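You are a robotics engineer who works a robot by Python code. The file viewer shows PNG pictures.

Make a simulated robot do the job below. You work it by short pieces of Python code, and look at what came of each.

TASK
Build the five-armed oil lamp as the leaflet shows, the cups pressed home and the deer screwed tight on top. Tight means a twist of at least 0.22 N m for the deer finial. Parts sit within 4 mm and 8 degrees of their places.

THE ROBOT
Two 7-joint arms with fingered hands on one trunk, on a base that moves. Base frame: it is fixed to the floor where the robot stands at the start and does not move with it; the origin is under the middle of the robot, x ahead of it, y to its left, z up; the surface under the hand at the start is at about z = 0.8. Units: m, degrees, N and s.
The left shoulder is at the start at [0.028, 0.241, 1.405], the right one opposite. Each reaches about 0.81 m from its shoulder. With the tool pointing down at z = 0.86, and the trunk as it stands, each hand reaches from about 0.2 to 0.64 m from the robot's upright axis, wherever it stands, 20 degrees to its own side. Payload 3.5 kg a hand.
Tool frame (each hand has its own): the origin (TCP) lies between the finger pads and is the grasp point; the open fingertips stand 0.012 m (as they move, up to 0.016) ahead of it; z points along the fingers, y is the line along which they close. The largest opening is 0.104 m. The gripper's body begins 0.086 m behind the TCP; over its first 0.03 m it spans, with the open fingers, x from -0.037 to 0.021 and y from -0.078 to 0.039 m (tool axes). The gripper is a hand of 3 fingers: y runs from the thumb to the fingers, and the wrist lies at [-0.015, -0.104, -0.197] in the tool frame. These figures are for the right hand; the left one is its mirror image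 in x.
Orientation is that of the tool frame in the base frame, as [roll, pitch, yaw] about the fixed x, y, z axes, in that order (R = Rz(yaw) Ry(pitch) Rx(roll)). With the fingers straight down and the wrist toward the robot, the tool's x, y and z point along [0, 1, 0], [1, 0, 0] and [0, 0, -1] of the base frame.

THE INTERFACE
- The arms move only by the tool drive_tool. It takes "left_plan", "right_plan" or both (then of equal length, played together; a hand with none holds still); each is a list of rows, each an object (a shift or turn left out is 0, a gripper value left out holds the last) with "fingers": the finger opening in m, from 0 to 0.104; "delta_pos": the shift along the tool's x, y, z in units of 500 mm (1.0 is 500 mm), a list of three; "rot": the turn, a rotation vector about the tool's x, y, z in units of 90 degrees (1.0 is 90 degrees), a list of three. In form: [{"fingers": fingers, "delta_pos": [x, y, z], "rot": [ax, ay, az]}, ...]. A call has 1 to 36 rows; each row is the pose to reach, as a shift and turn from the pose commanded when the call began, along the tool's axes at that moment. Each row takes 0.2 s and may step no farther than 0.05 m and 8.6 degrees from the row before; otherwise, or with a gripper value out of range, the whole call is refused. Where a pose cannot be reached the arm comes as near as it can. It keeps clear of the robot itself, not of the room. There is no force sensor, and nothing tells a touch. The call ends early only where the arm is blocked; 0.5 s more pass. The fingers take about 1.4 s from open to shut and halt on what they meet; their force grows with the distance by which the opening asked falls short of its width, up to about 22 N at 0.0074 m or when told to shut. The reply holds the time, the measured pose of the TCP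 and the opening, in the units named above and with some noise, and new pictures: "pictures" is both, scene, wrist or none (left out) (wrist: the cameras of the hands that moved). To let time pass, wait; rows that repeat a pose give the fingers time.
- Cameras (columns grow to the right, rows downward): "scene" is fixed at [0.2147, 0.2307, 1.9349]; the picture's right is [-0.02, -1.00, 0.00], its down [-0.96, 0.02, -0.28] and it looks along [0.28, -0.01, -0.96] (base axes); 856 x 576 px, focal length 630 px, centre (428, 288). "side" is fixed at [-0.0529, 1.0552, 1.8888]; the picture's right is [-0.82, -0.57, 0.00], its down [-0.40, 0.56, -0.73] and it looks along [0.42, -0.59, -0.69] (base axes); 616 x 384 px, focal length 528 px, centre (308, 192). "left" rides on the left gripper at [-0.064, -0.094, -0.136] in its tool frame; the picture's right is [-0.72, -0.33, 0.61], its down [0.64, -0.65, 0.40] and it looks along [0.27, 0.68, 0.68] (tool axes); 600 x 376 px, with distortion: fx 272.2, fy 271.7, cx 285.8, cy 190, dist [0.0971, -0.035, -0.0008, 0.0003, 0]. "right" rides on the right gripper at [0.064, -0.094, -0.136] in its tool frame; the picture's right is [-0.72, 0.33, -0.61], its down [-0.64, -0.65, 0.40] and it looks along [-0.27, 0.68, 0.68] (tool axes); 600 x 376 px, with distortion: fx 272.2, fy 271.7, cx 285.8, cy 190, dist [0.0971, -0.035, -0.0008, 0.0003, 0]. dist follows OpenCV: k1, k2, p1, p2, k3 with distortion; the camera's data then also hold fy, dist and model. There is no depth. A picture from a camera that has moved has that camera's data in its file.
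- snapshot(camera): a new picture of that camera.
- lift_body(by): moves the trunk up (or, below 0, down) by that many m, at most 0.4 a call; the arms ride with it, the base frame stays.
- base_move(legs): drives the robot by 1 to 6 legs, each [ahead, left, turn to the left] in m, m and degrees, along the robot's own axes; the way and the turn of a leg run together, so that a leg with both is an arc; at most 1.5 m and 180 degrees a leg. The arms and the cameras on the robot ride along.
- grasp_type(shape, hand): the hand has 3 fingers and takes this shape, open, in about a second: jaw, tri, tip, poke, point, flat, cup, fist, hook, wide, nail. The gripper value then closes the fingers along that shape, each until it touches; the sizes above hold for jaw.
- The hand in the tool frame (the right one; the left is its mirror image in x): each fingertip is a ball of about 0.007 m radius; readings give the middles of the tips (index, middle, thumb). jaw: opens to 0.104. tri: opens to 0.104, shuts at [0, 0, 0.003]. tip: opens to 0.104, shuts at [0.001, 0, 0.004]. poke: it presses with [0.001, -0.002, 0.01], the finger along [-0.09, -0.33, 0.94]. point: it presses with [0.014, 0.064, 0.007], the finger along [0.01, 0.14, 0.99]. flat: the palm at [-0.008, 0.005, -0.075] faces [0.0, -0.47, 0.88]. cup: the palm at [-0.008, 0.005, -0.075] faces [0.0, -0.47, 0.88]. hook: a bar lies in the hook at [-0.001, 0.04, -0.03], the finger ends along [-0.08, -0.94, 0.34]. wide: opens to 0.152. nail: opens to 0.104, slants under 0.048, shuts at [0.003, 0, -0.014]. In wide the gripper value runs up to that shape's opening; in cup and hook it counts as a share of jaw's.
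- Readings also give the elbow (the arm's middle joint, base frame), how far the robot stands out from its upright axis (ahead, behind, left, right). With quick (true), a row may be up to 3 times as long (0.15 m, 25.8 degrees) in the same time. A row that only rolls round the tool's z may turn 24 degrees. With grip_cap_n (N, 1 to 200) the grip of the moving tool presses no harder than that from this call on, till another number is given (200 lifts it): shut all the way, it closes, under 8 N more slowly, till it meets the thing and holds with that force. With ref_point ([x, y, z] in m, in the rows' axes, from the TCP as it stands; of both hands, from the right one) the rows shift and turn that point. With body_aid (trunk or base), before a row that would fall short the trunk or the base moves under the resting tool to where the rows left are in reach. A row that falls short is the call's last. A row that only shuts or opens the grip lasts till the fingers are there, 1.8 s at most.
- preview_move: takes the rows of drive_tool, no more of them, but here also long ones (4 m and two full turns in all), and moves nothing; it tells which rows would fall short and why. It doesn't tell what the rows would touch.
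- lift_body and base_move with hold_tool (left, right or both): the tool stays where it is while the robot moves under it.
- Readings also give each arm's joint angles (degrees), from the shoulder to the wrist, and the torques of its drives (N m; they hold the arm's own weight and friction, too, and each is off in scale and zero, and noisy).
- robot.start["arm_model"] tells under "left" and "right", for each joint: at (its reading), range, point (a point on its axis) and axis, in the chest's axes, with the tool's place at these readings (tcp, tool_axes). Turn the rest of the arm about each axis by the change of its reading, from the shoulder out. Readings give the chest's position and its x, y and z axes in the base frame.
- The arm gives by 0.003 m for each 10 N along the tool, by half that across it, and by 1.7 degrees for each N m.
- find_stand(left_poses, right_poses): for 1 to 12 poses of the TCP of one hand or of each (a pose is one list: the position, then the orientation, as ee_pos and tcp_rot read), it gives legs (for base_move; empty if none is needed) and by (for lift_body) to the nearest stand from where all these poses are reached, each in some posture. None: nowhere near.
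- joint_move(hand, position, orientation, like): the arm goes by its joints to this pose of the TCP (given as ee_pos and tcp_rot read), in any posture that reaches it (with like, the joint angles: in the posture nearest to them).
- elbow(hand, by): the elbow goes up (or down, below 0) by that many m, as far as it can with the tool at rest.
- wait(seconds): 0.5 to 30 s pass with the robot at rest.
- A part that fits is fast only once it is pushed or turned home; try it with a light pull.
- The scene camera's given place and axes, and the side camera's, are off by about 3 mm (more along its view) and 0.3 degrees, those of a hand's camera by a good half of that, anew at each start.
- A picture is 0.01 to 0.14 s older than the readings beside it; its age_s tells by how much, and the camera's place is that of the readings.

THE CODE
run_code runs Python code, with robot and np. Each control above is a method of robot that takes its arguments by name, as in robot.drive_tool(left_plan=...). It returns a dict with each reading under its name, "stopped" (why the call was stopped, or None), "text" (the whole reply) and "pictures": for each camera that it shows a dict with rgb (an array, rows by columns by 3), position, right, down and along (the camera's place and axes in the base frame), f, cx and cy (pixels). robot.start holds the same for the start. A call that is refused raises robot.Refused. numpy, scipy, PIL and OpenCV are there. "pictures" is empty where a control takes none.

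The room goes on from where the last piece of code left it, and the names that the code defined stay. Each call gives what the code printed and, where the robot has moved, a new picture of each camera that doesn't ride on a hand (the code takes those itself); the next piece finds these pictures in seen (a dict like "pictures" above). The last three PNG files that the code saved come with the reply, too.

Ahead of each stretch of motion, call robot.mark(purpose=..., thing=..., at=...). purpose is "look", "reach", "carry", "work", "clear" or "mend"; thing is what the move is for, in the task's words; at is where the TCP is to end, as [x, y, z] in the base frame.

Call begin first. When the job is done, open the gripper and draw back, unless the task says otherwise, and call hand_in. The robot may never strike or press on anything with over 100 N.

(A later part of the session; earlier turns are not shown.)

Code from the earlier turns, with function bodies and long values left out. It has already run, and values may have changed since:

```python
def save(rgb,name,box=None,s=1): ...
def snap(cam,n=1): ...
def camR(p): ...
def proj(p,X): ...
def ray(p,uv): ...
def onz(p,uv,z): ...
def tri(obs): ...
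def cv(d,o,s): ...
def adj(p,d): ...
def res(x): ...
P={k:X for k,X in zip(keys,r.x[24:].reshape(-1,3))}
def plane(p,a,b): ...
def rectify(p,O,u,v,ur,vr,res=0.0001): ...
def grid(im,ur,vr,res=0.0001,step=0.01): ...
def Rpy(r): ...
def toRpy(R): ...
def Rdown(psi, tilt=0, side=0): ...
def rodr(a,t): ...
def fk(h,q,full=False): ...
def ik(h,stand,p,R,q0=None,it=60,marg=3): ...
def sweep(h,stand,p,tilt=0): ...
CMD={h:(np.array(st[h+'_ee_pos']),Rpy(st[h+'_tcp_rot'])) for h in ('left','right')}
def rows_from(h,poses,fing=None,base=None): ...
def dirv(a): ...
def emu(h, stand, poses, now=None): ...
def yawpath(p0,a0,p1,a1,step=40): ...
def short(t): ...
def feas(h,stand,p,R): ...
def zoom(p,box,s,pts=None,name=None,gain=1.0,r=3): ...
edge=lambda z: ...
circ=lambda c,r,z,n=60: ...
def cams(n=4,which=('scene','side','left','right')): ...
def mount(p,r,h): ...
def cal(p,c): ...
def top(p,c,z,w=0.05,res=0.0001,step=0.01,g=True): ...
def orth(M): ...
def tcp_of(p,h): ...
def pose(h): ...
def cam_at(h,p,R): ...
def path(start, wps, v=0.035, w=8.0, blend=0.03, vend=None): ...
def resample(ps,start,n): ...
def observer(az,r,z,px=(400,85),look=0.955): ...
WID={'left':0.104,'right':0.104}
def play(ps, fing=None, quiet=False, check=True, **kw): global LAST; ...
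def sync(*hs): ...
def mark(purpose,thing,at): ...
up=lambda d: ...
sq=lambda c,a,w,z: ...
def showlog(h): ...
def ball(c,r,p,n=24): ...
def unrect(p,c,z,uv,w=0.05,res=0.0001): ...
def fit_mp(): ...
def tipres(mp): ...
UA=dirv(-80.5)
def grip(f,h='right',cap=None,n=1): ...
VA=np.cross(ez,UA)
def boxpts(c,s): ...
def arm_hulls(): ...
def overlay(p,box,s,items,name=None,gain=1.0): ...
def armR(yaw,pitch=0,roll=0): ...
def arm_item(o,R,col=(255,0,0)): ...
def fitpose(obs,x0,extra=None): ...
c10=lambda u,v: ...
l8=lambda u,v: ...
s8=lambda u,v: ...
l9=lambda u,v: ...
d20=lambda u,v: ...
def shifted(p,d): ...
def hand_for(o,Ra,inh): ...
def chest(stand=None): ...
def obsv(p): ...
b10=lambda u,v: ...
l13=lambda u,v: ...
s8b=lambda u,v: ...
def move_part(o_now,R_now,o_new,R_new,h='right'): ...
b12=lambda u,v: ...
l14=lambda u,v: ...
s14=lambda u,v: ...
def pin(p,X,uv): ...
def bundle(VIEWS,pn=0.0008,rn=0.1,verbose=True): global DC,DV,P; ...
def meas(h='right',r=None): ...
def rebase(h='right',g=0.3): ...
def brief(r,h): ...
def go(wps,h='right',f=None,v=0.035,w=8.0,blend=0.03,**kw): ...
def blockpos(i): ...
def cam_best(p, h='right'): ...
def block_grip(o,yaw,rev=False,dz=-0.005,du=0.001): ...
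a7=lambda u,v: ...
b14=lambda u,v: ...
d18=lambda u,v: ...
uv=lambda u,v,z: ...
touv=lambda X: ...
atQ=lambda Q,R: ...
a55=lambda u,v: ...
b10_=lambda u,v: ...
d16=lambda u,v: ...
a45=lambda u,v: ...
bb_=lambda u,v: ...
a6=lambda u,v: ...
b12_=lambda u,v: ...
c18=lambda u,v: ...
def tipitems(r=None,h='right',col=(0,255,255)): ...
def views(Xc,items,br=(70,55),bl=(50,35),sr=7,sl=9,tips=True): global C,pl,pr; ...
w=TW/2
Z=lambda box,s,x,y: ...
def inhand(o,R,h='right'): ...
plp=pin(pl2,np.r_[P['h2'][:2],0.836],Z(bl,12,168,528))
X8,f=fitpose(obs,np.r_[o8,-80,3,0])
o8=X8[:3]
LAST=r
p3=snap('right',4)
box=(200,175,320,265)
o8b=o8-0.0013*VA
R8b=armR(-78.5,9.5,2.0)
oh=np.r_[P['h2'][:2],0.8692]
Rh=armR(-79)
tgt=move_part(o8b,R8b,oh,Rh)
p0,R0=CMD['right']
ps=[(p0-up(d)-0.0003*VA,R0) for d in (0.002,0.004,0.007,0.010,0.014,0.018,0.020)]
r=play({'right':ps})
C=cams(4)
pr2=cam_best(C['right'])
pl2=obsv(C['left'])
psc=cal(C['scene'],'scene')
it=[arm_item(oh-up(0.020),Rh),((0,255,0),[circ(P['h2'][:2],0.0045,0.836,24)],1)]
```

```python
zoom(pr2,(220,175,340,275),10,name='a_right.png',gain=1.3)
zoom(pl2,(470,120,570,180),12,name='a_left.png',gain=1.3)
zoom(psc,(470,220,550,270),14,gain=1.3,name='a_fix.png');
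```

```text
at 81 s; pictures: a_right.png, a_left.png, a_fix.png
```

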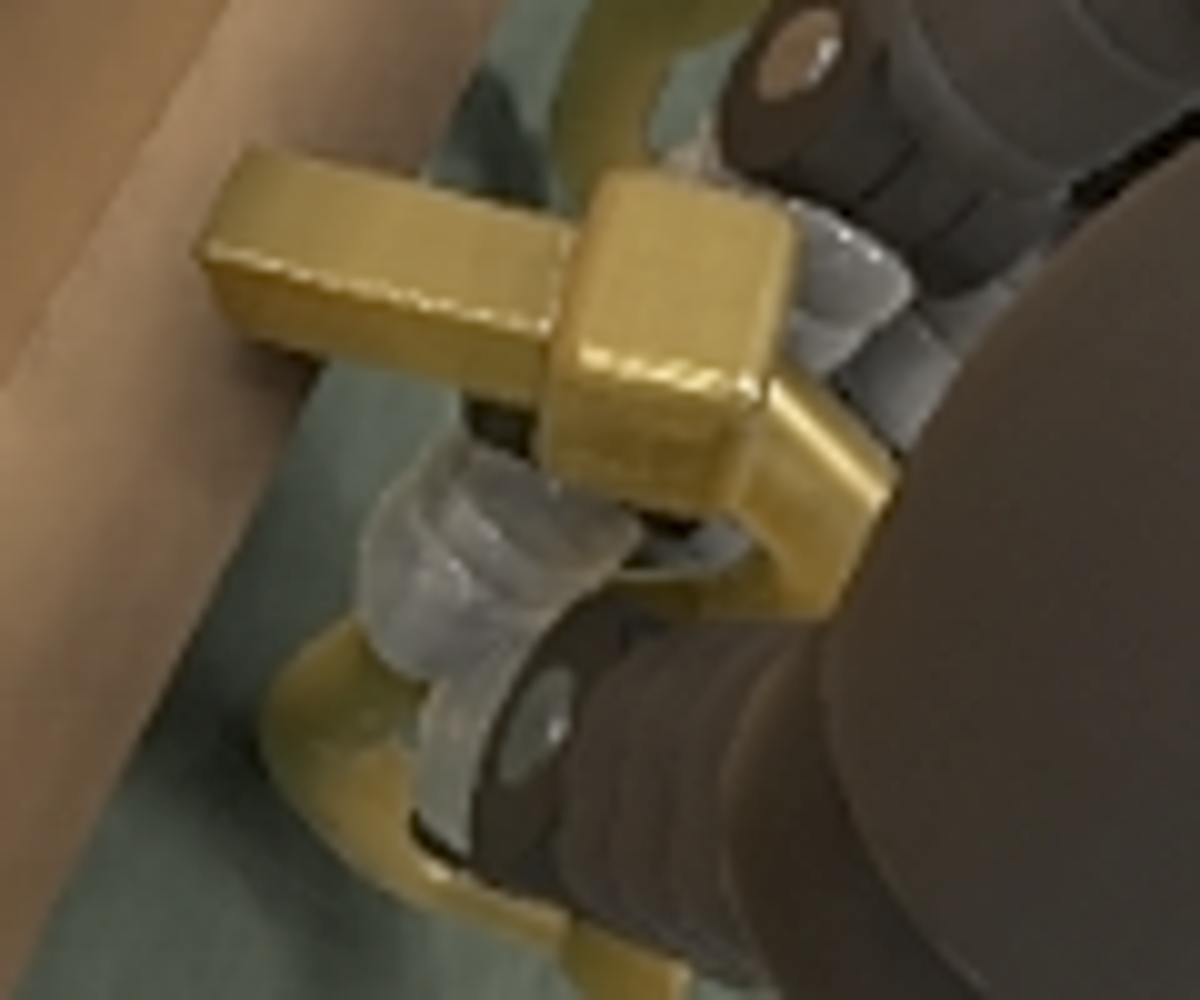

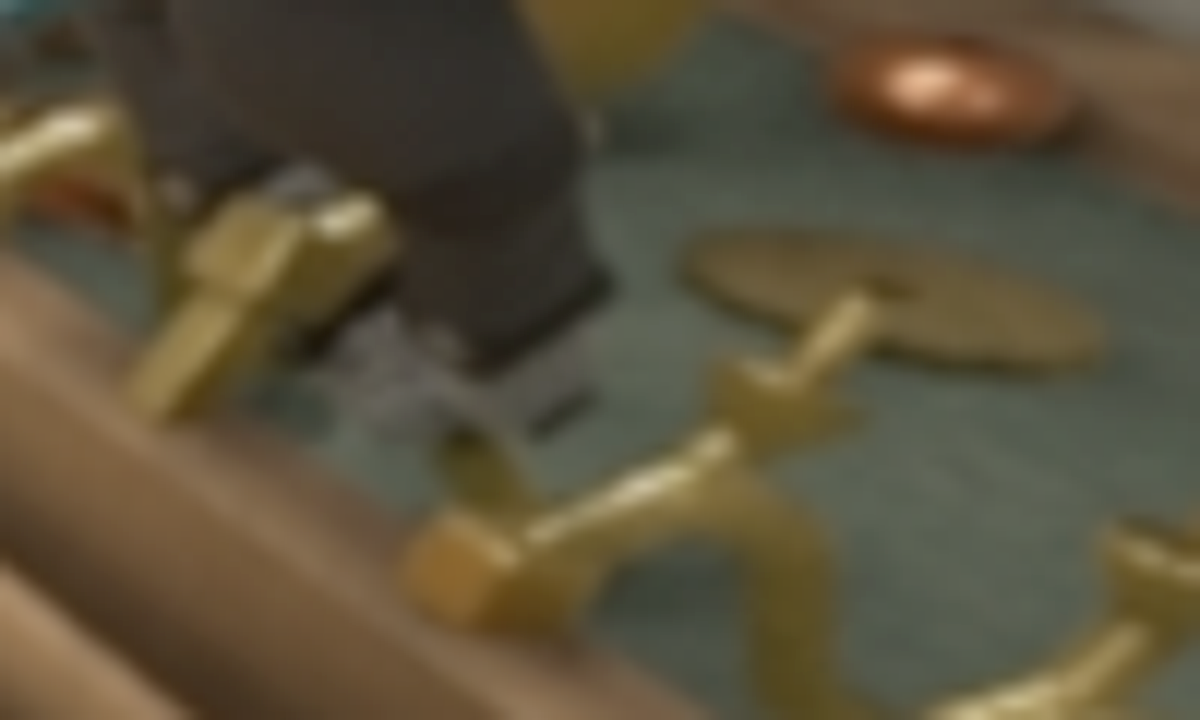

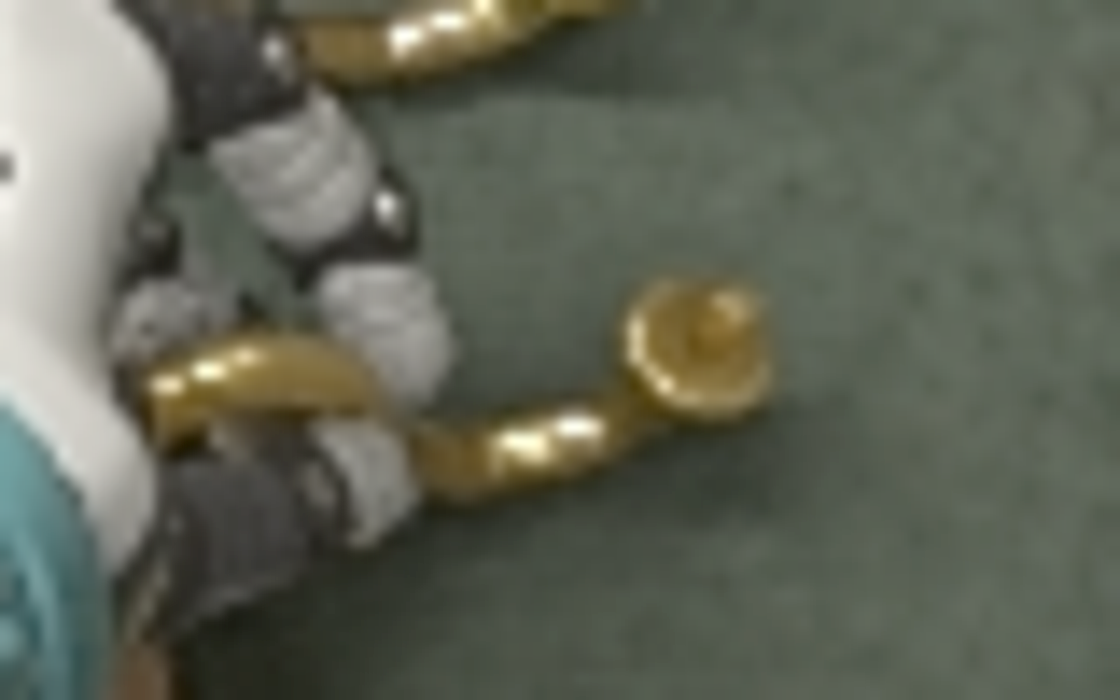

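```python
br=(220,175); bl=(470,120); plq=plp|{'rgb':pl2['rgb']}
obs=[(pr2,(-w,-w,-.031),Z(br,10,193,252),.4),(pr2,(-w,w,-.031),Z(br,10,250,148),.4),(pr2,(w,-w,-.031),Z(br,10,240,335),.7),
(pr2,(-.0056,-.0056,-.0003),Z(br,10,752,388),.6),(pr2,(-.0056,.0056,-.0003),Z(br,10,792,218),.7),(pr2,(-.0058,-.0058,-.011),Z(br,10,560,348),.6),(pr2,(-.0058,.0058,-.011),Z(br,10,605,172),.7),
(plq,(.086,0,.011),Z(bl,12,860,300),.6),(plq,(0,0,-.031),Z(bl,12,165,412),.8),(psc,(.086,0,-.0015),Z((470,220),14,700,348),.6)]
X9,f=fitpose(obs,X8); print(X9,f.round(1))
o9=X9[:3];R9=armR(*X9[3:6])
pm,Rm=meas('right')
print('tenon tip',touv(o9+R9@np.array([0,0,-.031])),'lowest',min((o9+H@R9.T)[:,2].min() for H in arm_hulls()))
for t in LAST['right_fingertips']: print('tip in arm frame',(R9.T@(pm+Rm@np.array(t)-o9)*1000).round(1))
print('tool axes in arm frame\n',R9.T@Rm)
overlay(pr2,(194,168,374,308),6,[arm_item(o9,R9)]+tipitems(),'a_right.png',gain=1.3)
overlay(plq,(470,120,570,180),10,[arm_item(o9,R9)]+tipitems(),'a_left.png',gain=1.3);
```

```text
[  0.5971   0.1284   0.8633 -78.9667  15.3863  -4.1184] [ 2.1  1.3 -0.1 -0.9 -3.1  0.1  0.1  0.1  1.  -0.2 -1.5 -0.4  0.4 -0.2  0.4 -0.  -0.6  1.2 -0.  -0.4]
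tenon tip [-0.0002 -0.0001  0.8335] lowest 0.8149875177890533
tip in arm frame [ 31.1  -1.8 -19. ]
tip in arm frame [42.3  4.7 -5.4]
tip in arm frame [ 34.2 -11.5 -11.3]
tool axes in arm frame
 [[-0.5859  0.1582  0.7948]
 [ 0.1708  0.9828 -0.0698]
 [-0.7922  0.0948 -0.6028]]
at 81 s; pictures: a_right.png, a_left.png
```

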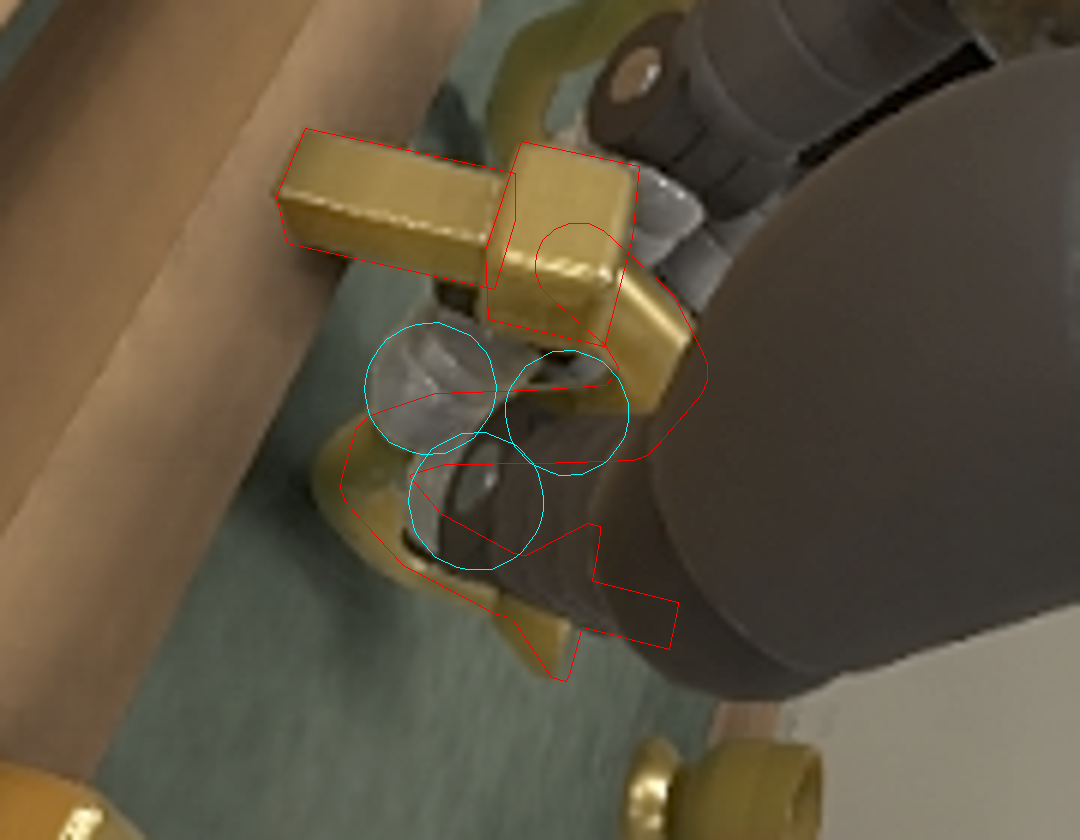

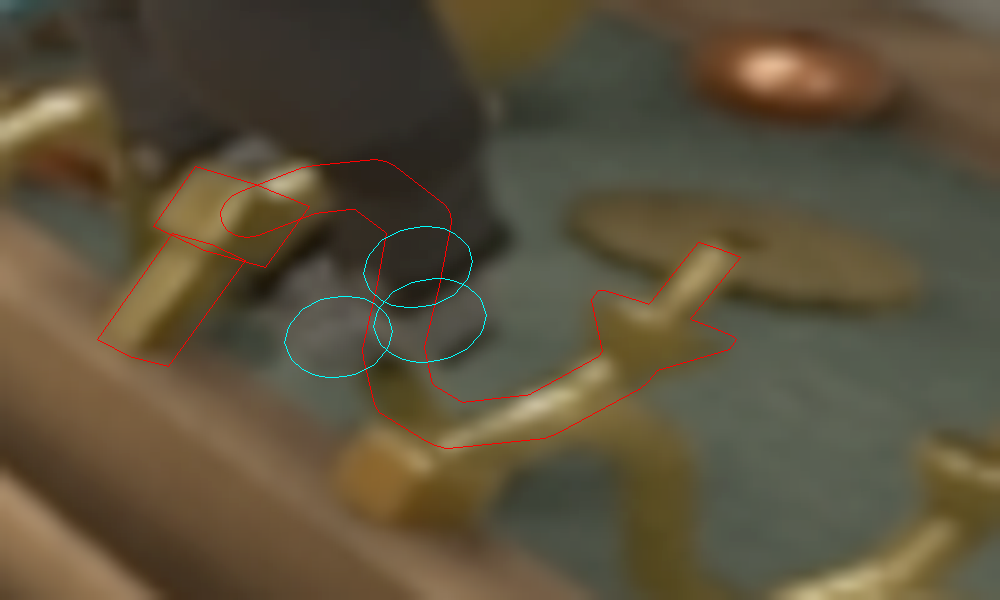

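```python
TIP=np.array([0,0,-.031])
def about_tip(o,R,tip_new,R_new): return move_part(o,R,tip_new-R_new@TIP,R_new)
t9=o9+R9@TIP
ps=[]
for s in np.linspace(0,1,6)[1:]:
    Rn=armR(-79-1.5*s,15.4*(1-s)+1.0*s,-4.1*(1-s))
    ps.append(about_tip(o9,R9,t9+0.0012*UA*min(1,2*s)+up(0.001*min(1,2*s)),Rn))
pe,Re=ps[-1]
for nm,X in [('cam',(0.064,-0.094,-0.136)),('wrist',(-0.015,-0.104,-0.197)),('knuckle',(0.024,0.04,-0.04)),('body',(0.024,0.0,-0.086))]: print(nm,pe+Re@np.array(X),touv(pe+Re@np.array(X)))
print(robot.preview_move(right_plan=rows_from('right',ps+[(pe-up(0.012),Re)]))['text'])
```

```text
cam [0.4936 0.2497 0.8776] [-0.1288 -0.0797  0.8776]
wrist [0.4746 0.2488 0.9761] [-0.1311 -0.0986  0.9761]
knuckle [0.6304 0.1506 0.8622] [-0.0085  0.0389  0.8622]
body [0.5877 0.1864 0.8868] [-0.0509  0.0027  0.8868]
every row is in reach
right fingertips at the last pose, as now bent (base frame): [[0.596, 0.106, 0.833], [0.604, 0.095, 0.846], [0.587, 0.101, 0.841]]
at 81 s; pictures: scene, side
```

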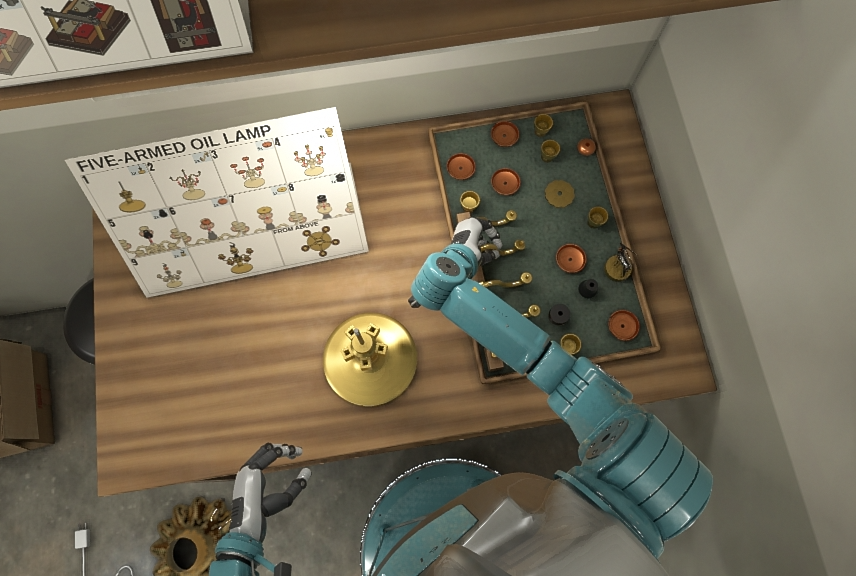

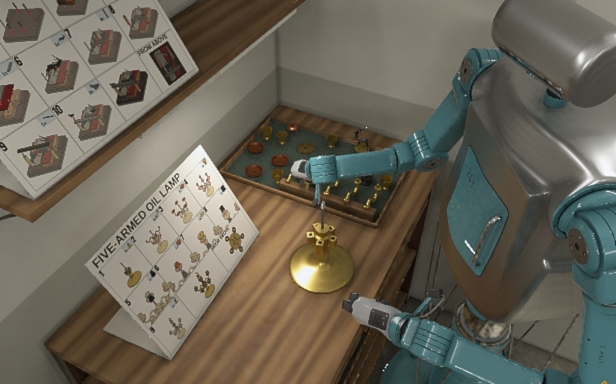

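```python
mark('mend','arm (back to its rack hole to grip anew)',ps[-1][0])
r=play({'right':ps},check=False); print(r['right_fingertips'])
C=cams(4); pr2=cam_best(C['right']); pl2=obsv(C['left']); psc=cal(C['scene'],'scene'); plq=plp|{'rgb':pl2['rgb']}
Rn=armR(-80.5,1,0); on=t9+0.0012*UA+up(0.001)-Rn@TIP
it=[arm_item(on,Rn),((0,255,0),[circ(P['h2'][:2],0.0045,0.836,24)],1)]
overlay(pr2,(210,175,340,285),8,it,'a_right.png',gain=1.3)
overlay(plq,(470,110,570,175),11,it,'a_left.png',gain=1.3);
```

```text
right t 82.8 pos [0.592  0.1036 0.8529] err mm [ 0.5 -0.4  0.2] rot err [ 0.09 -0.16 -0.09] w 0.0028 elbow [0.3122, 0.0243, 1.019] q [14.3, 15.7, -16.8, 80.1, -45.3, -97.3, 37.2] tq [8.52, 3.12, 1.47, 5.04, -0.72, -0.06, 0.2] chest z 1.3051 
[[0.0076, 0.0031, 0.0034], [-0.0087, 0.0125, 0.0037], [0.0005, -0.0048, 0.0023]]
at 83 s; pictures: scene, side, a_right.png, a_left.png
```

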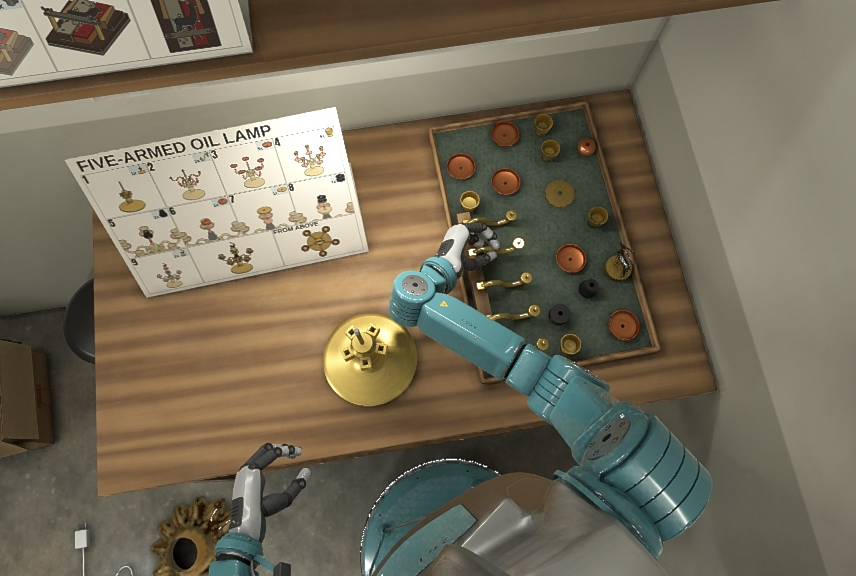

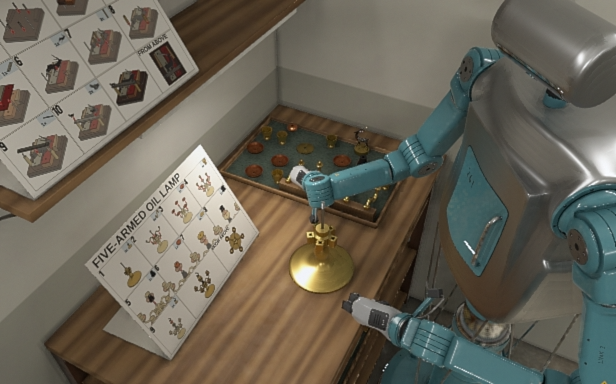

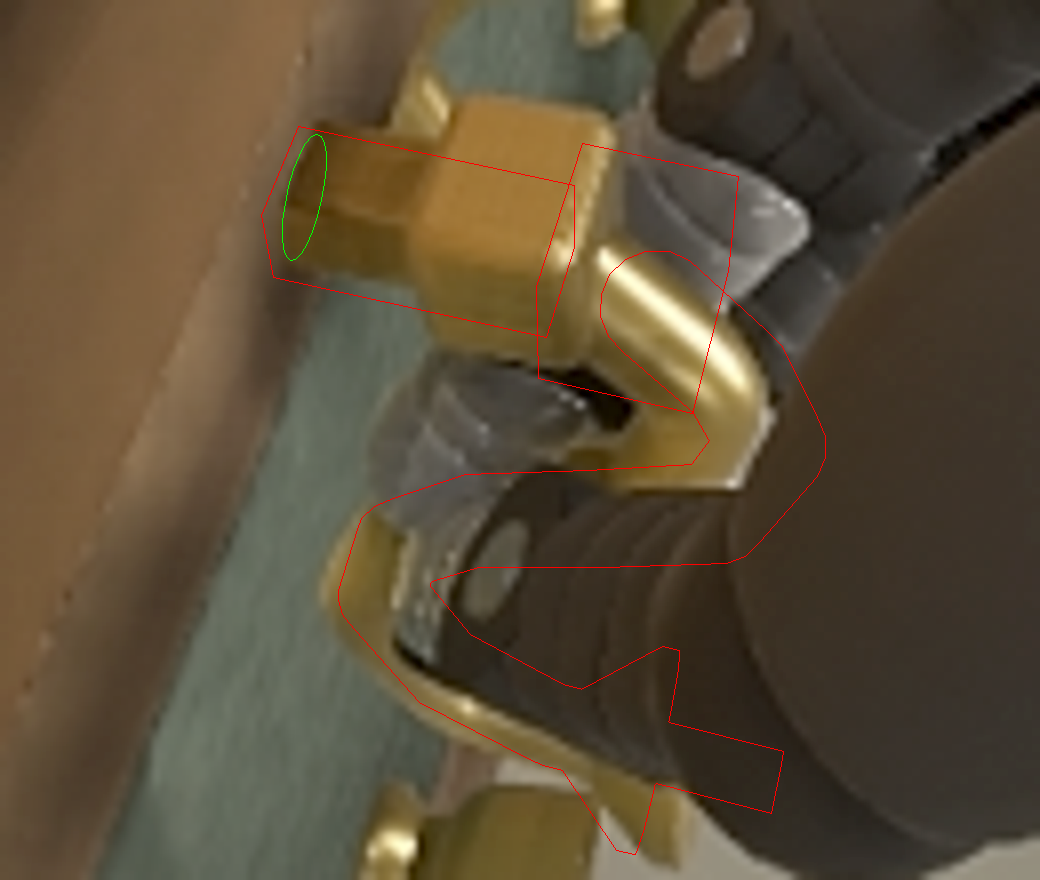

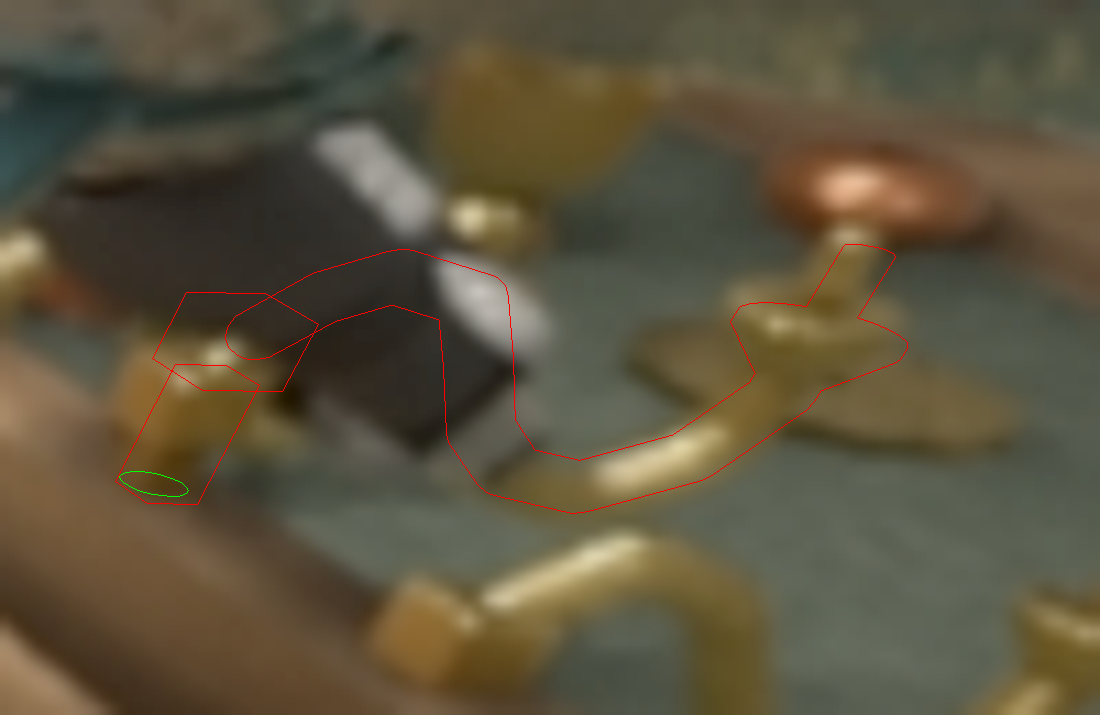

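```python
p0,R0=CMD['right']
ps=[(p0-up(d),R0) for d in (0.003,0.006,0.009,0.011)]
mark('mend','arm (back to its rack hole to grip anew)',ps[-1][0])
r=play({'right':ps},check=False); print(r['right_fingertips'])
C=cams(4); pr2=cam_best(C['right']); pl2=obsv(C['left']); psc=cal(C['scene'],'scene'); plq=plp|{'rgb':pl2['rgb']}
Rn=armR(-80.5,0,0); on=np.r_[P['h2'][:2],0.8468]
it=[arm_item(on,Rn)]
overlay(pr2,(210,175,340,285),7,it,'a_right.png',gain=1.3)
overlay(plq,(470,120,570,185),10,it,'a_left.png',gain=1.3);
```

```text
right t 84.0 pos [0.5926 0.1026 0.8415] err mm [ 1.  -1.4 -0.2] rot err [ 0.09 -0.14 -0.03] w 0.0023 elbow [0.3165, 0.028, 1.025] q [14.7, 15.1, -16.9, 77.2, -45.6, -95.8, 39.0] tq [8.03, 0.98, 0.94, 5.38, -0.3, 0.35, 0.25] chest z 1.3052 
[[0.0076, 0.0031, 0.0034], [-0.0091, 0.0116, 0.0026], [0.0005, -0.0048, 0.0023]]
at 84 s; pictures: scene, side, a_right.png, a_left.png
```

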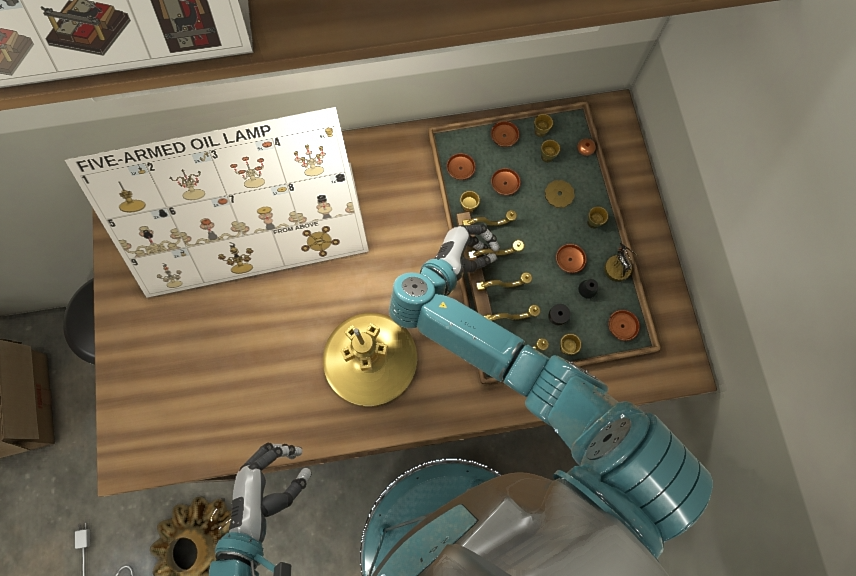

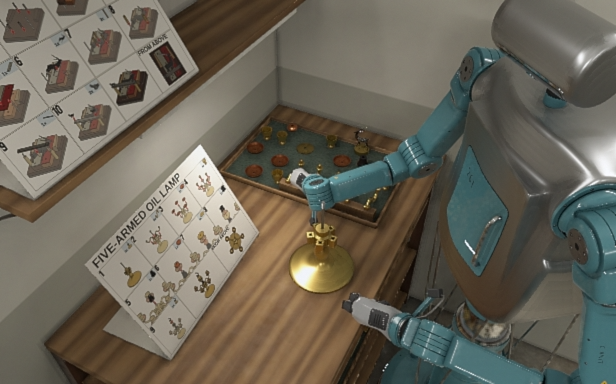

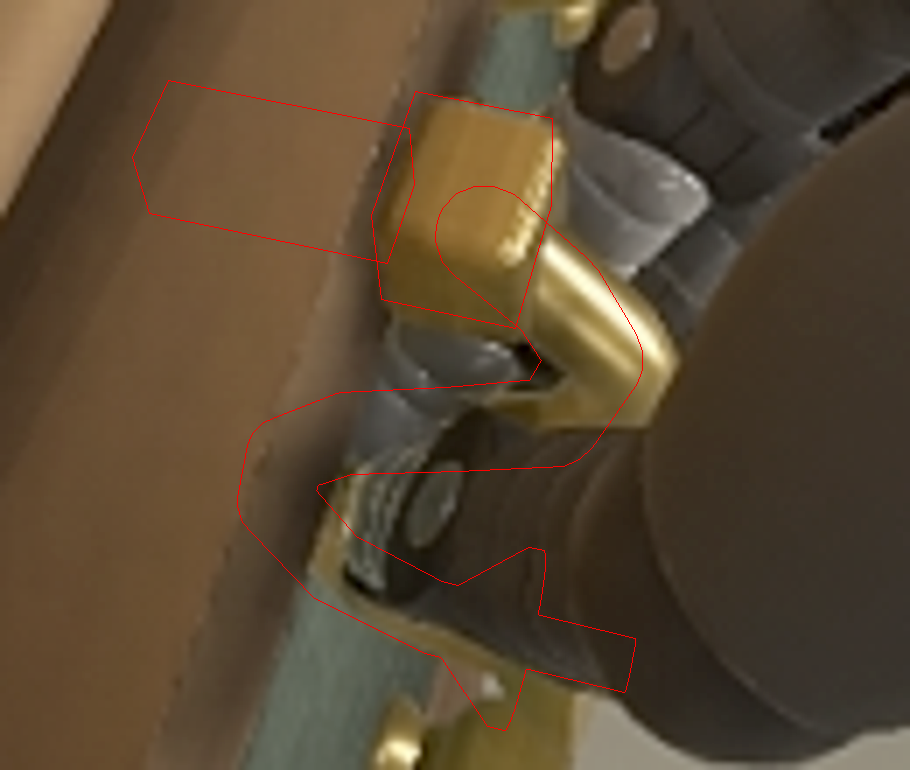

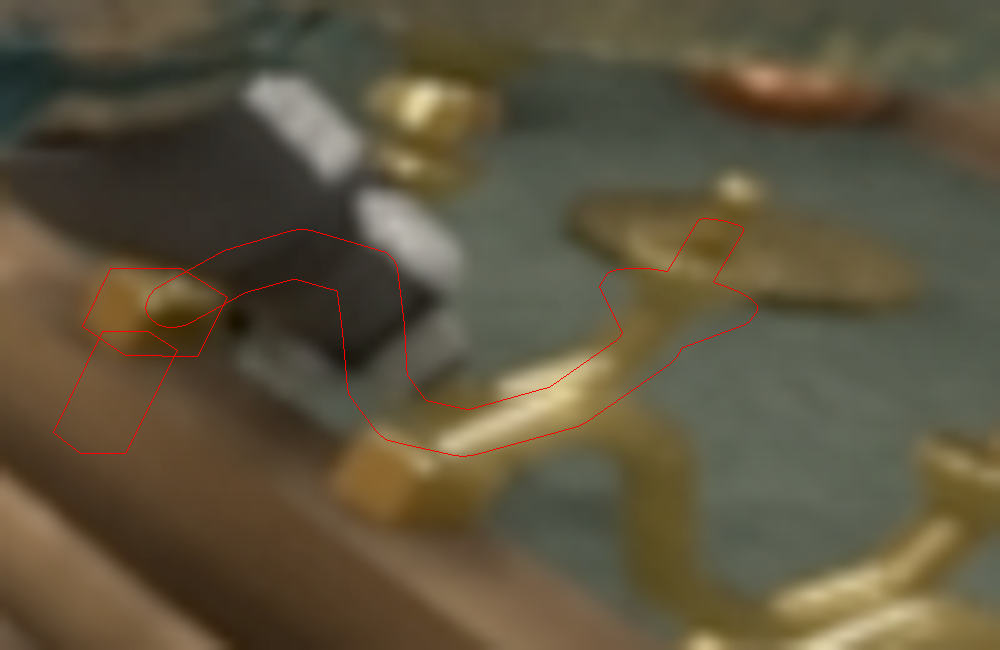

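```python
G_ARM=np.array([0.0393,0,-0.0104]); QP=np.array([0.0003,-0.0008,0.0036])
on=np.r_[P['h2'][:2],0.8468]; Rn=armR(-80.5)
Gw=on+Rn@G_ARM; Rg=Rdown(9.5); pg=Gw-Rg@QP
p0,R0=CMD['right']
mark('clear','arm',pg+up(0.045))
r=play({'right':[(p0,R0)]},{'right':[0.034]},check=False); print(r['right_fingertips'])
r=go([(p0+up(0.025)-0.008*R0[:,2],Rdown(7,0,-42)),(pg+up(0.047),Rg)],v=0.02,w=8,blend=0.015)
r=robot.grasp_type(shape='tip',hand='right'); LAST=r; WID['right']=0.104
views(Gw,[arm_item(on,Rn)],br=(85,65),bl=(55,35),sr=6,sl=10,tips=False)
```

```text
right t 85.6 pos [0.5921 0.1043 0.8412] err mm [ 0.6  0.3 -0.6] rot err [ 0.13 -0.07 -0.11] w 0.0345 elbow [0.3165, 0.028, 1.025] q [14.7, 15.0, -17.0, 77.2, -45.6, -95.8, 39.0] tq [7.71, 3.49, 1.53, 5.01, -0.55, -0.11, 0.19] chest z 1.3052 
[[0.0095, 0.0234, 0.0038], [-0.0099, 0.0232, 0.0034], [0.0002, -0.0246, 0.003]]
right t 87.7 pos [0.6011 0.0956 0.888 ] err mm [ 0.3 -1.3  1. ] rot err [ 0.06  0.14 -0.23] w 0.0349 elbow [0.2738, -0.0903, 1.0335] q [-7.4, 23.7, 17.6, 112.1, 10.2, -73.3, 27.4] tq [3.76, 6.31, 2.65, 5.67, -0.01, 0.72, 0.22] chest z 1.3057 
right box (149, 196, 319, 326) 6
left box (451, 119, 561, 189) 10
at 98 s; pictures: scene, side, a_right.png, a_left.png
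```

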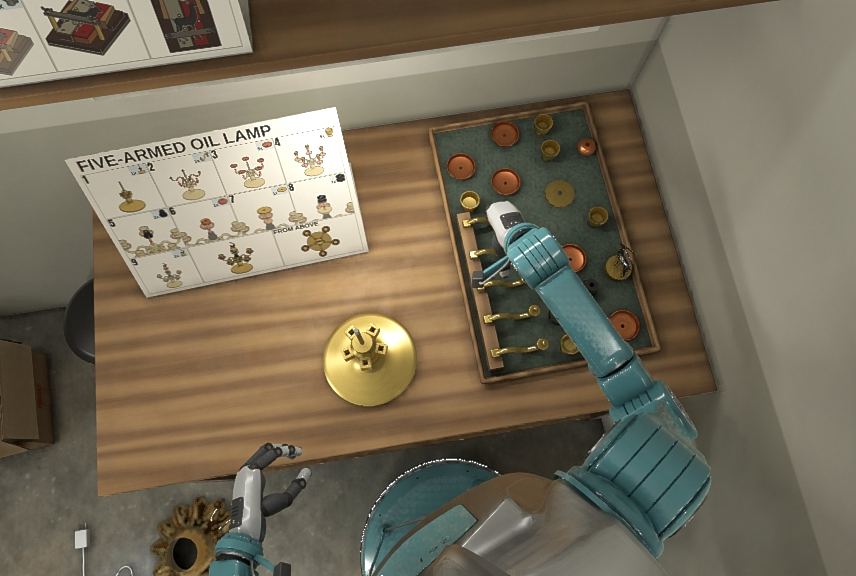

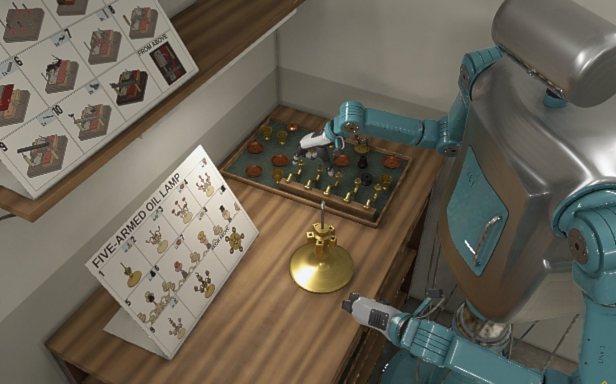

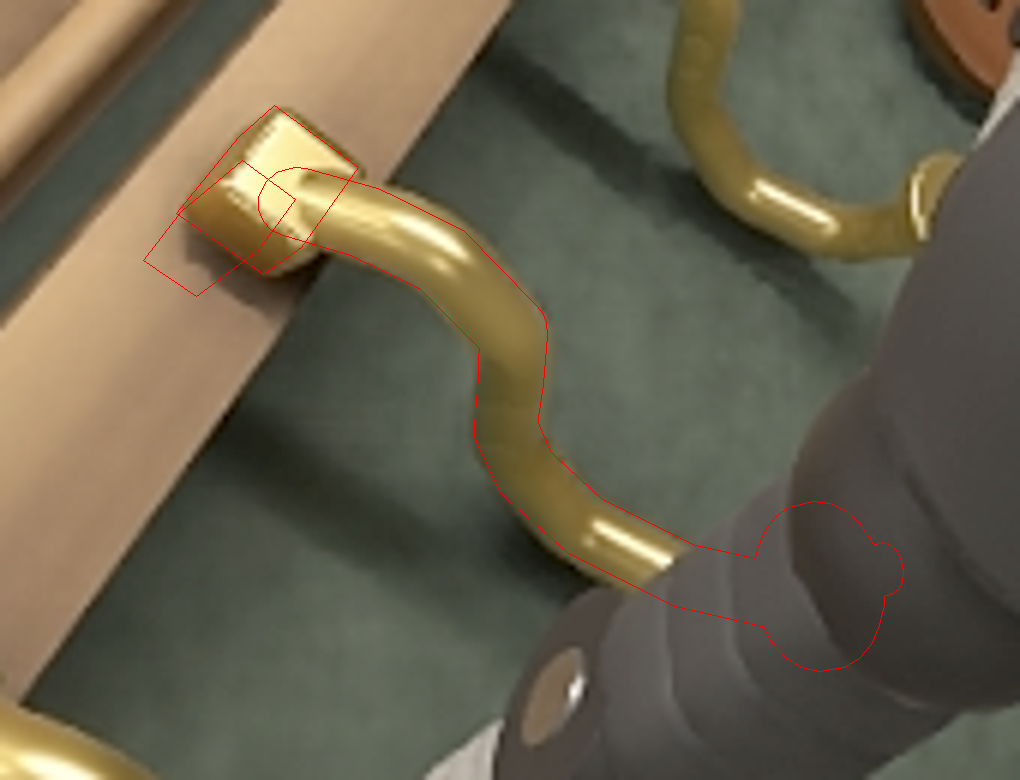

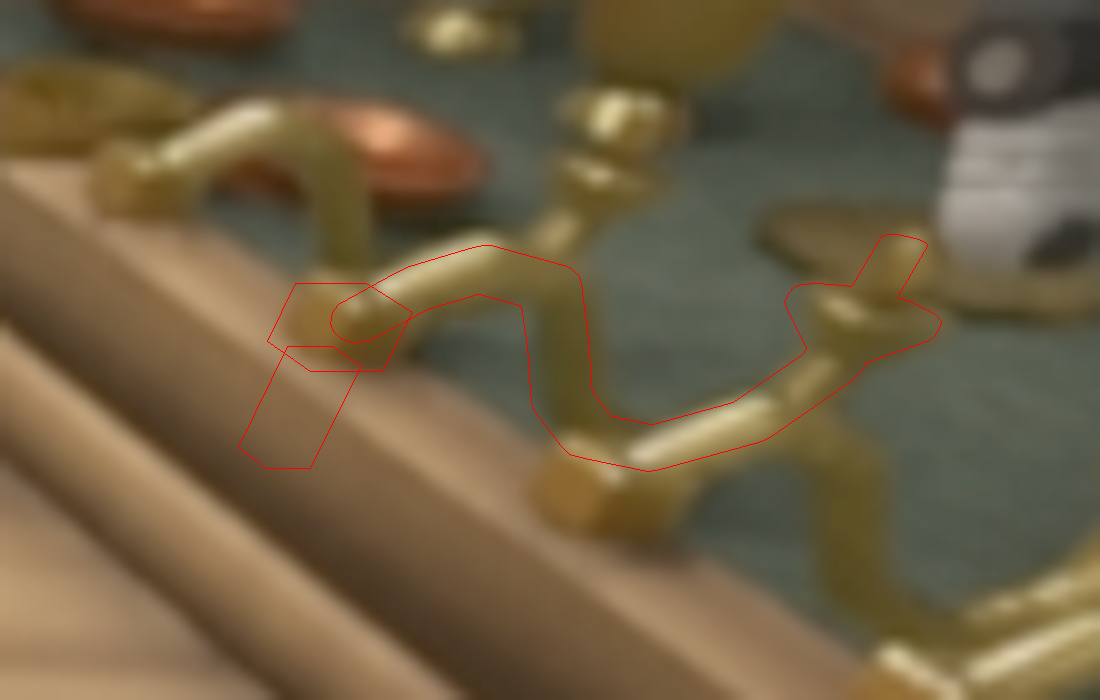

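```python
mark('reach','arm',pg)
ps=path(CMD['right'],[(pg,Rg)],v=0.012,w=7,blend=0.01)
n=len(ps); F=list(np.interp(np.arange(1,n+1),[0,n-2,n],[0.08,0.02,0.02]))
r=play({'right':ps},{'right':F}); print(n,r['right_fingertips'])
views(Gw,[arm_item(on,Rn)],br=(70,55),bl=(50,32),sr=7,sl=10)
pm,Rm=meas('right'); print('G in tool',Rm.T@(Gw-pm))
```

```text
right t 101.2 pos [0.6003 0.0964 0.8407] err mm [-0.5 -0.5  0.7] rot err [-0.13  0.11 -0.31] w 0.0241 elbow [0.2633, -0.0795, 1.028] q [-7.7, 21.2, 15.6, 104.3, 7.3, -64.5, 27.3] tq [3.7, 6.1, 2.48, 5.81, -0.01, 0.56, 0.19] chest z 1.3057 
6 [[0.0003, 0.0156, 0.0036], [-0.0081, -0.0043, -0.0471], [0.0003, -0.0234, 0.0025]]
right box (200, 188, 340, 298) 7
left box (456, 122, 556, 186) 10
G in tool [ 0.0007 -0.0002  0.0043]
at 101 s; pictures: scene, side, a_right.png, a_left.png
```

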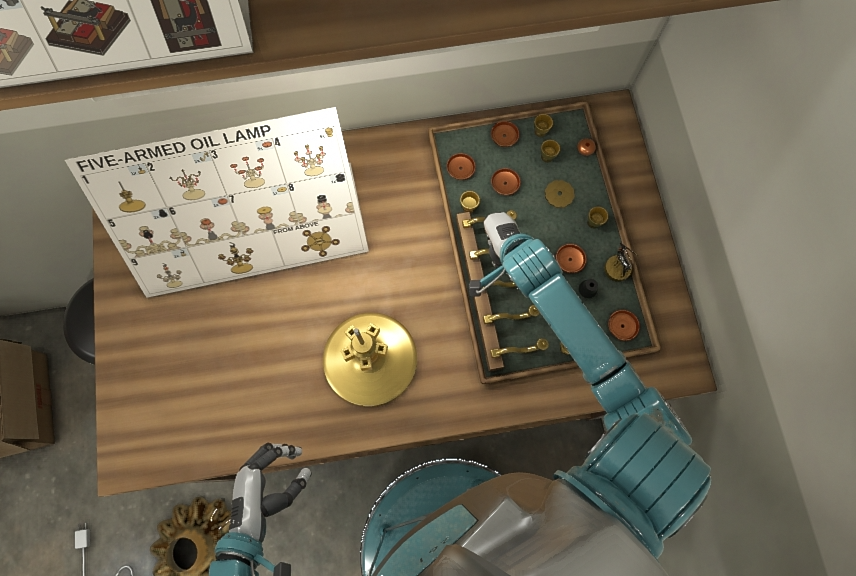

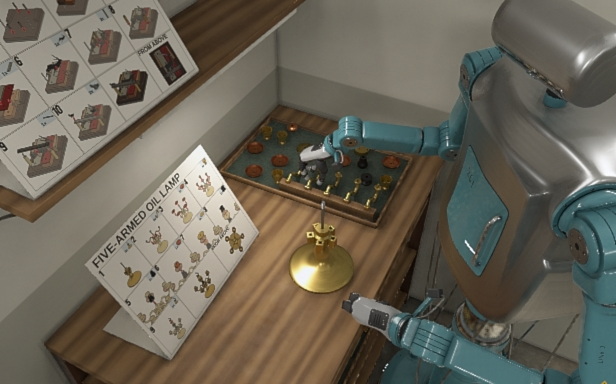

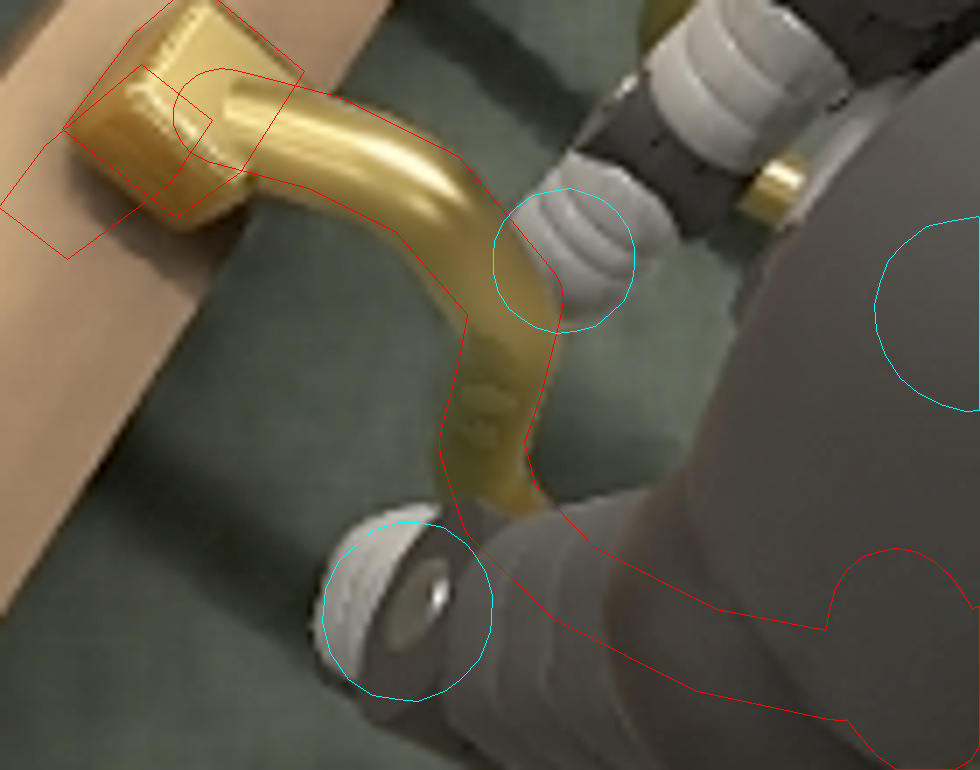

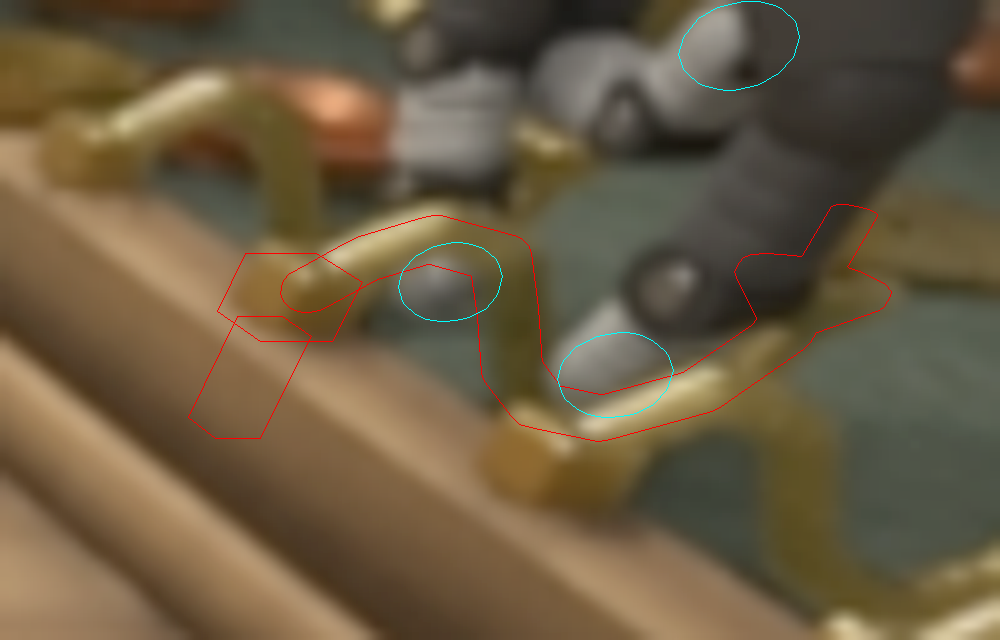

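```python
r=grip(0.011,cap=9)
t=np.array(r['right_fingertips'])
if abs(t[0,1]+t[2,1])<0.005:
    r=grip(0.0,cap=9)
views(Gw,[arm_item(on,Rn)],br=(70,55),bl=(50,32),sr=7,sl=10)
```

```text
right t 102.4 pos [0.6002 0.0964 0.8409] err mm [-0.6 -0.5  0.9] rot err [-0.13  0.11 -0.31] w 0.0131 elbow [0.2633, -0.0795, 1.028] q [-7.7, 21.3, 15.6, 104.3, 7.3, -64.6, 27.4] tq [4.03, 6.5, 2.45, 5.54, -0.07, 0.79, 0.19] chest z 1.3057 
tips [[0.0009, 0.0095, 0.0029], [-0.0092, -0.0041, -0.0483], [0.0, -0.0131, 0.0022]]
right t 103.3 pos [0.6002 0.0964 0.8408] err mm [-0.6 -0.5  0.8] rot err [-0.13  0.11 -0.31] w 0.0107 elbow [0.2633, -0.0795, 1.028] q [-7.7, 21.3, 15.6, 104.3, 7.3, -64.5, 27.3] tq [4.31, 6.59, 2.52, 5.74, -0.07, 0.7, 0.19] chest z 1.3057 
tips [[0.0011, 0.0082, 0.0037], [-0.0091, -0.0042, -0.0525], [0.0002, -0.0109, 0.0022]]
right box (200, 188, 340, 298) 7
left box (456, 122, 556, 186) 10
at 103 s; pictures: scene, side, a_right.png, a_left.png
```

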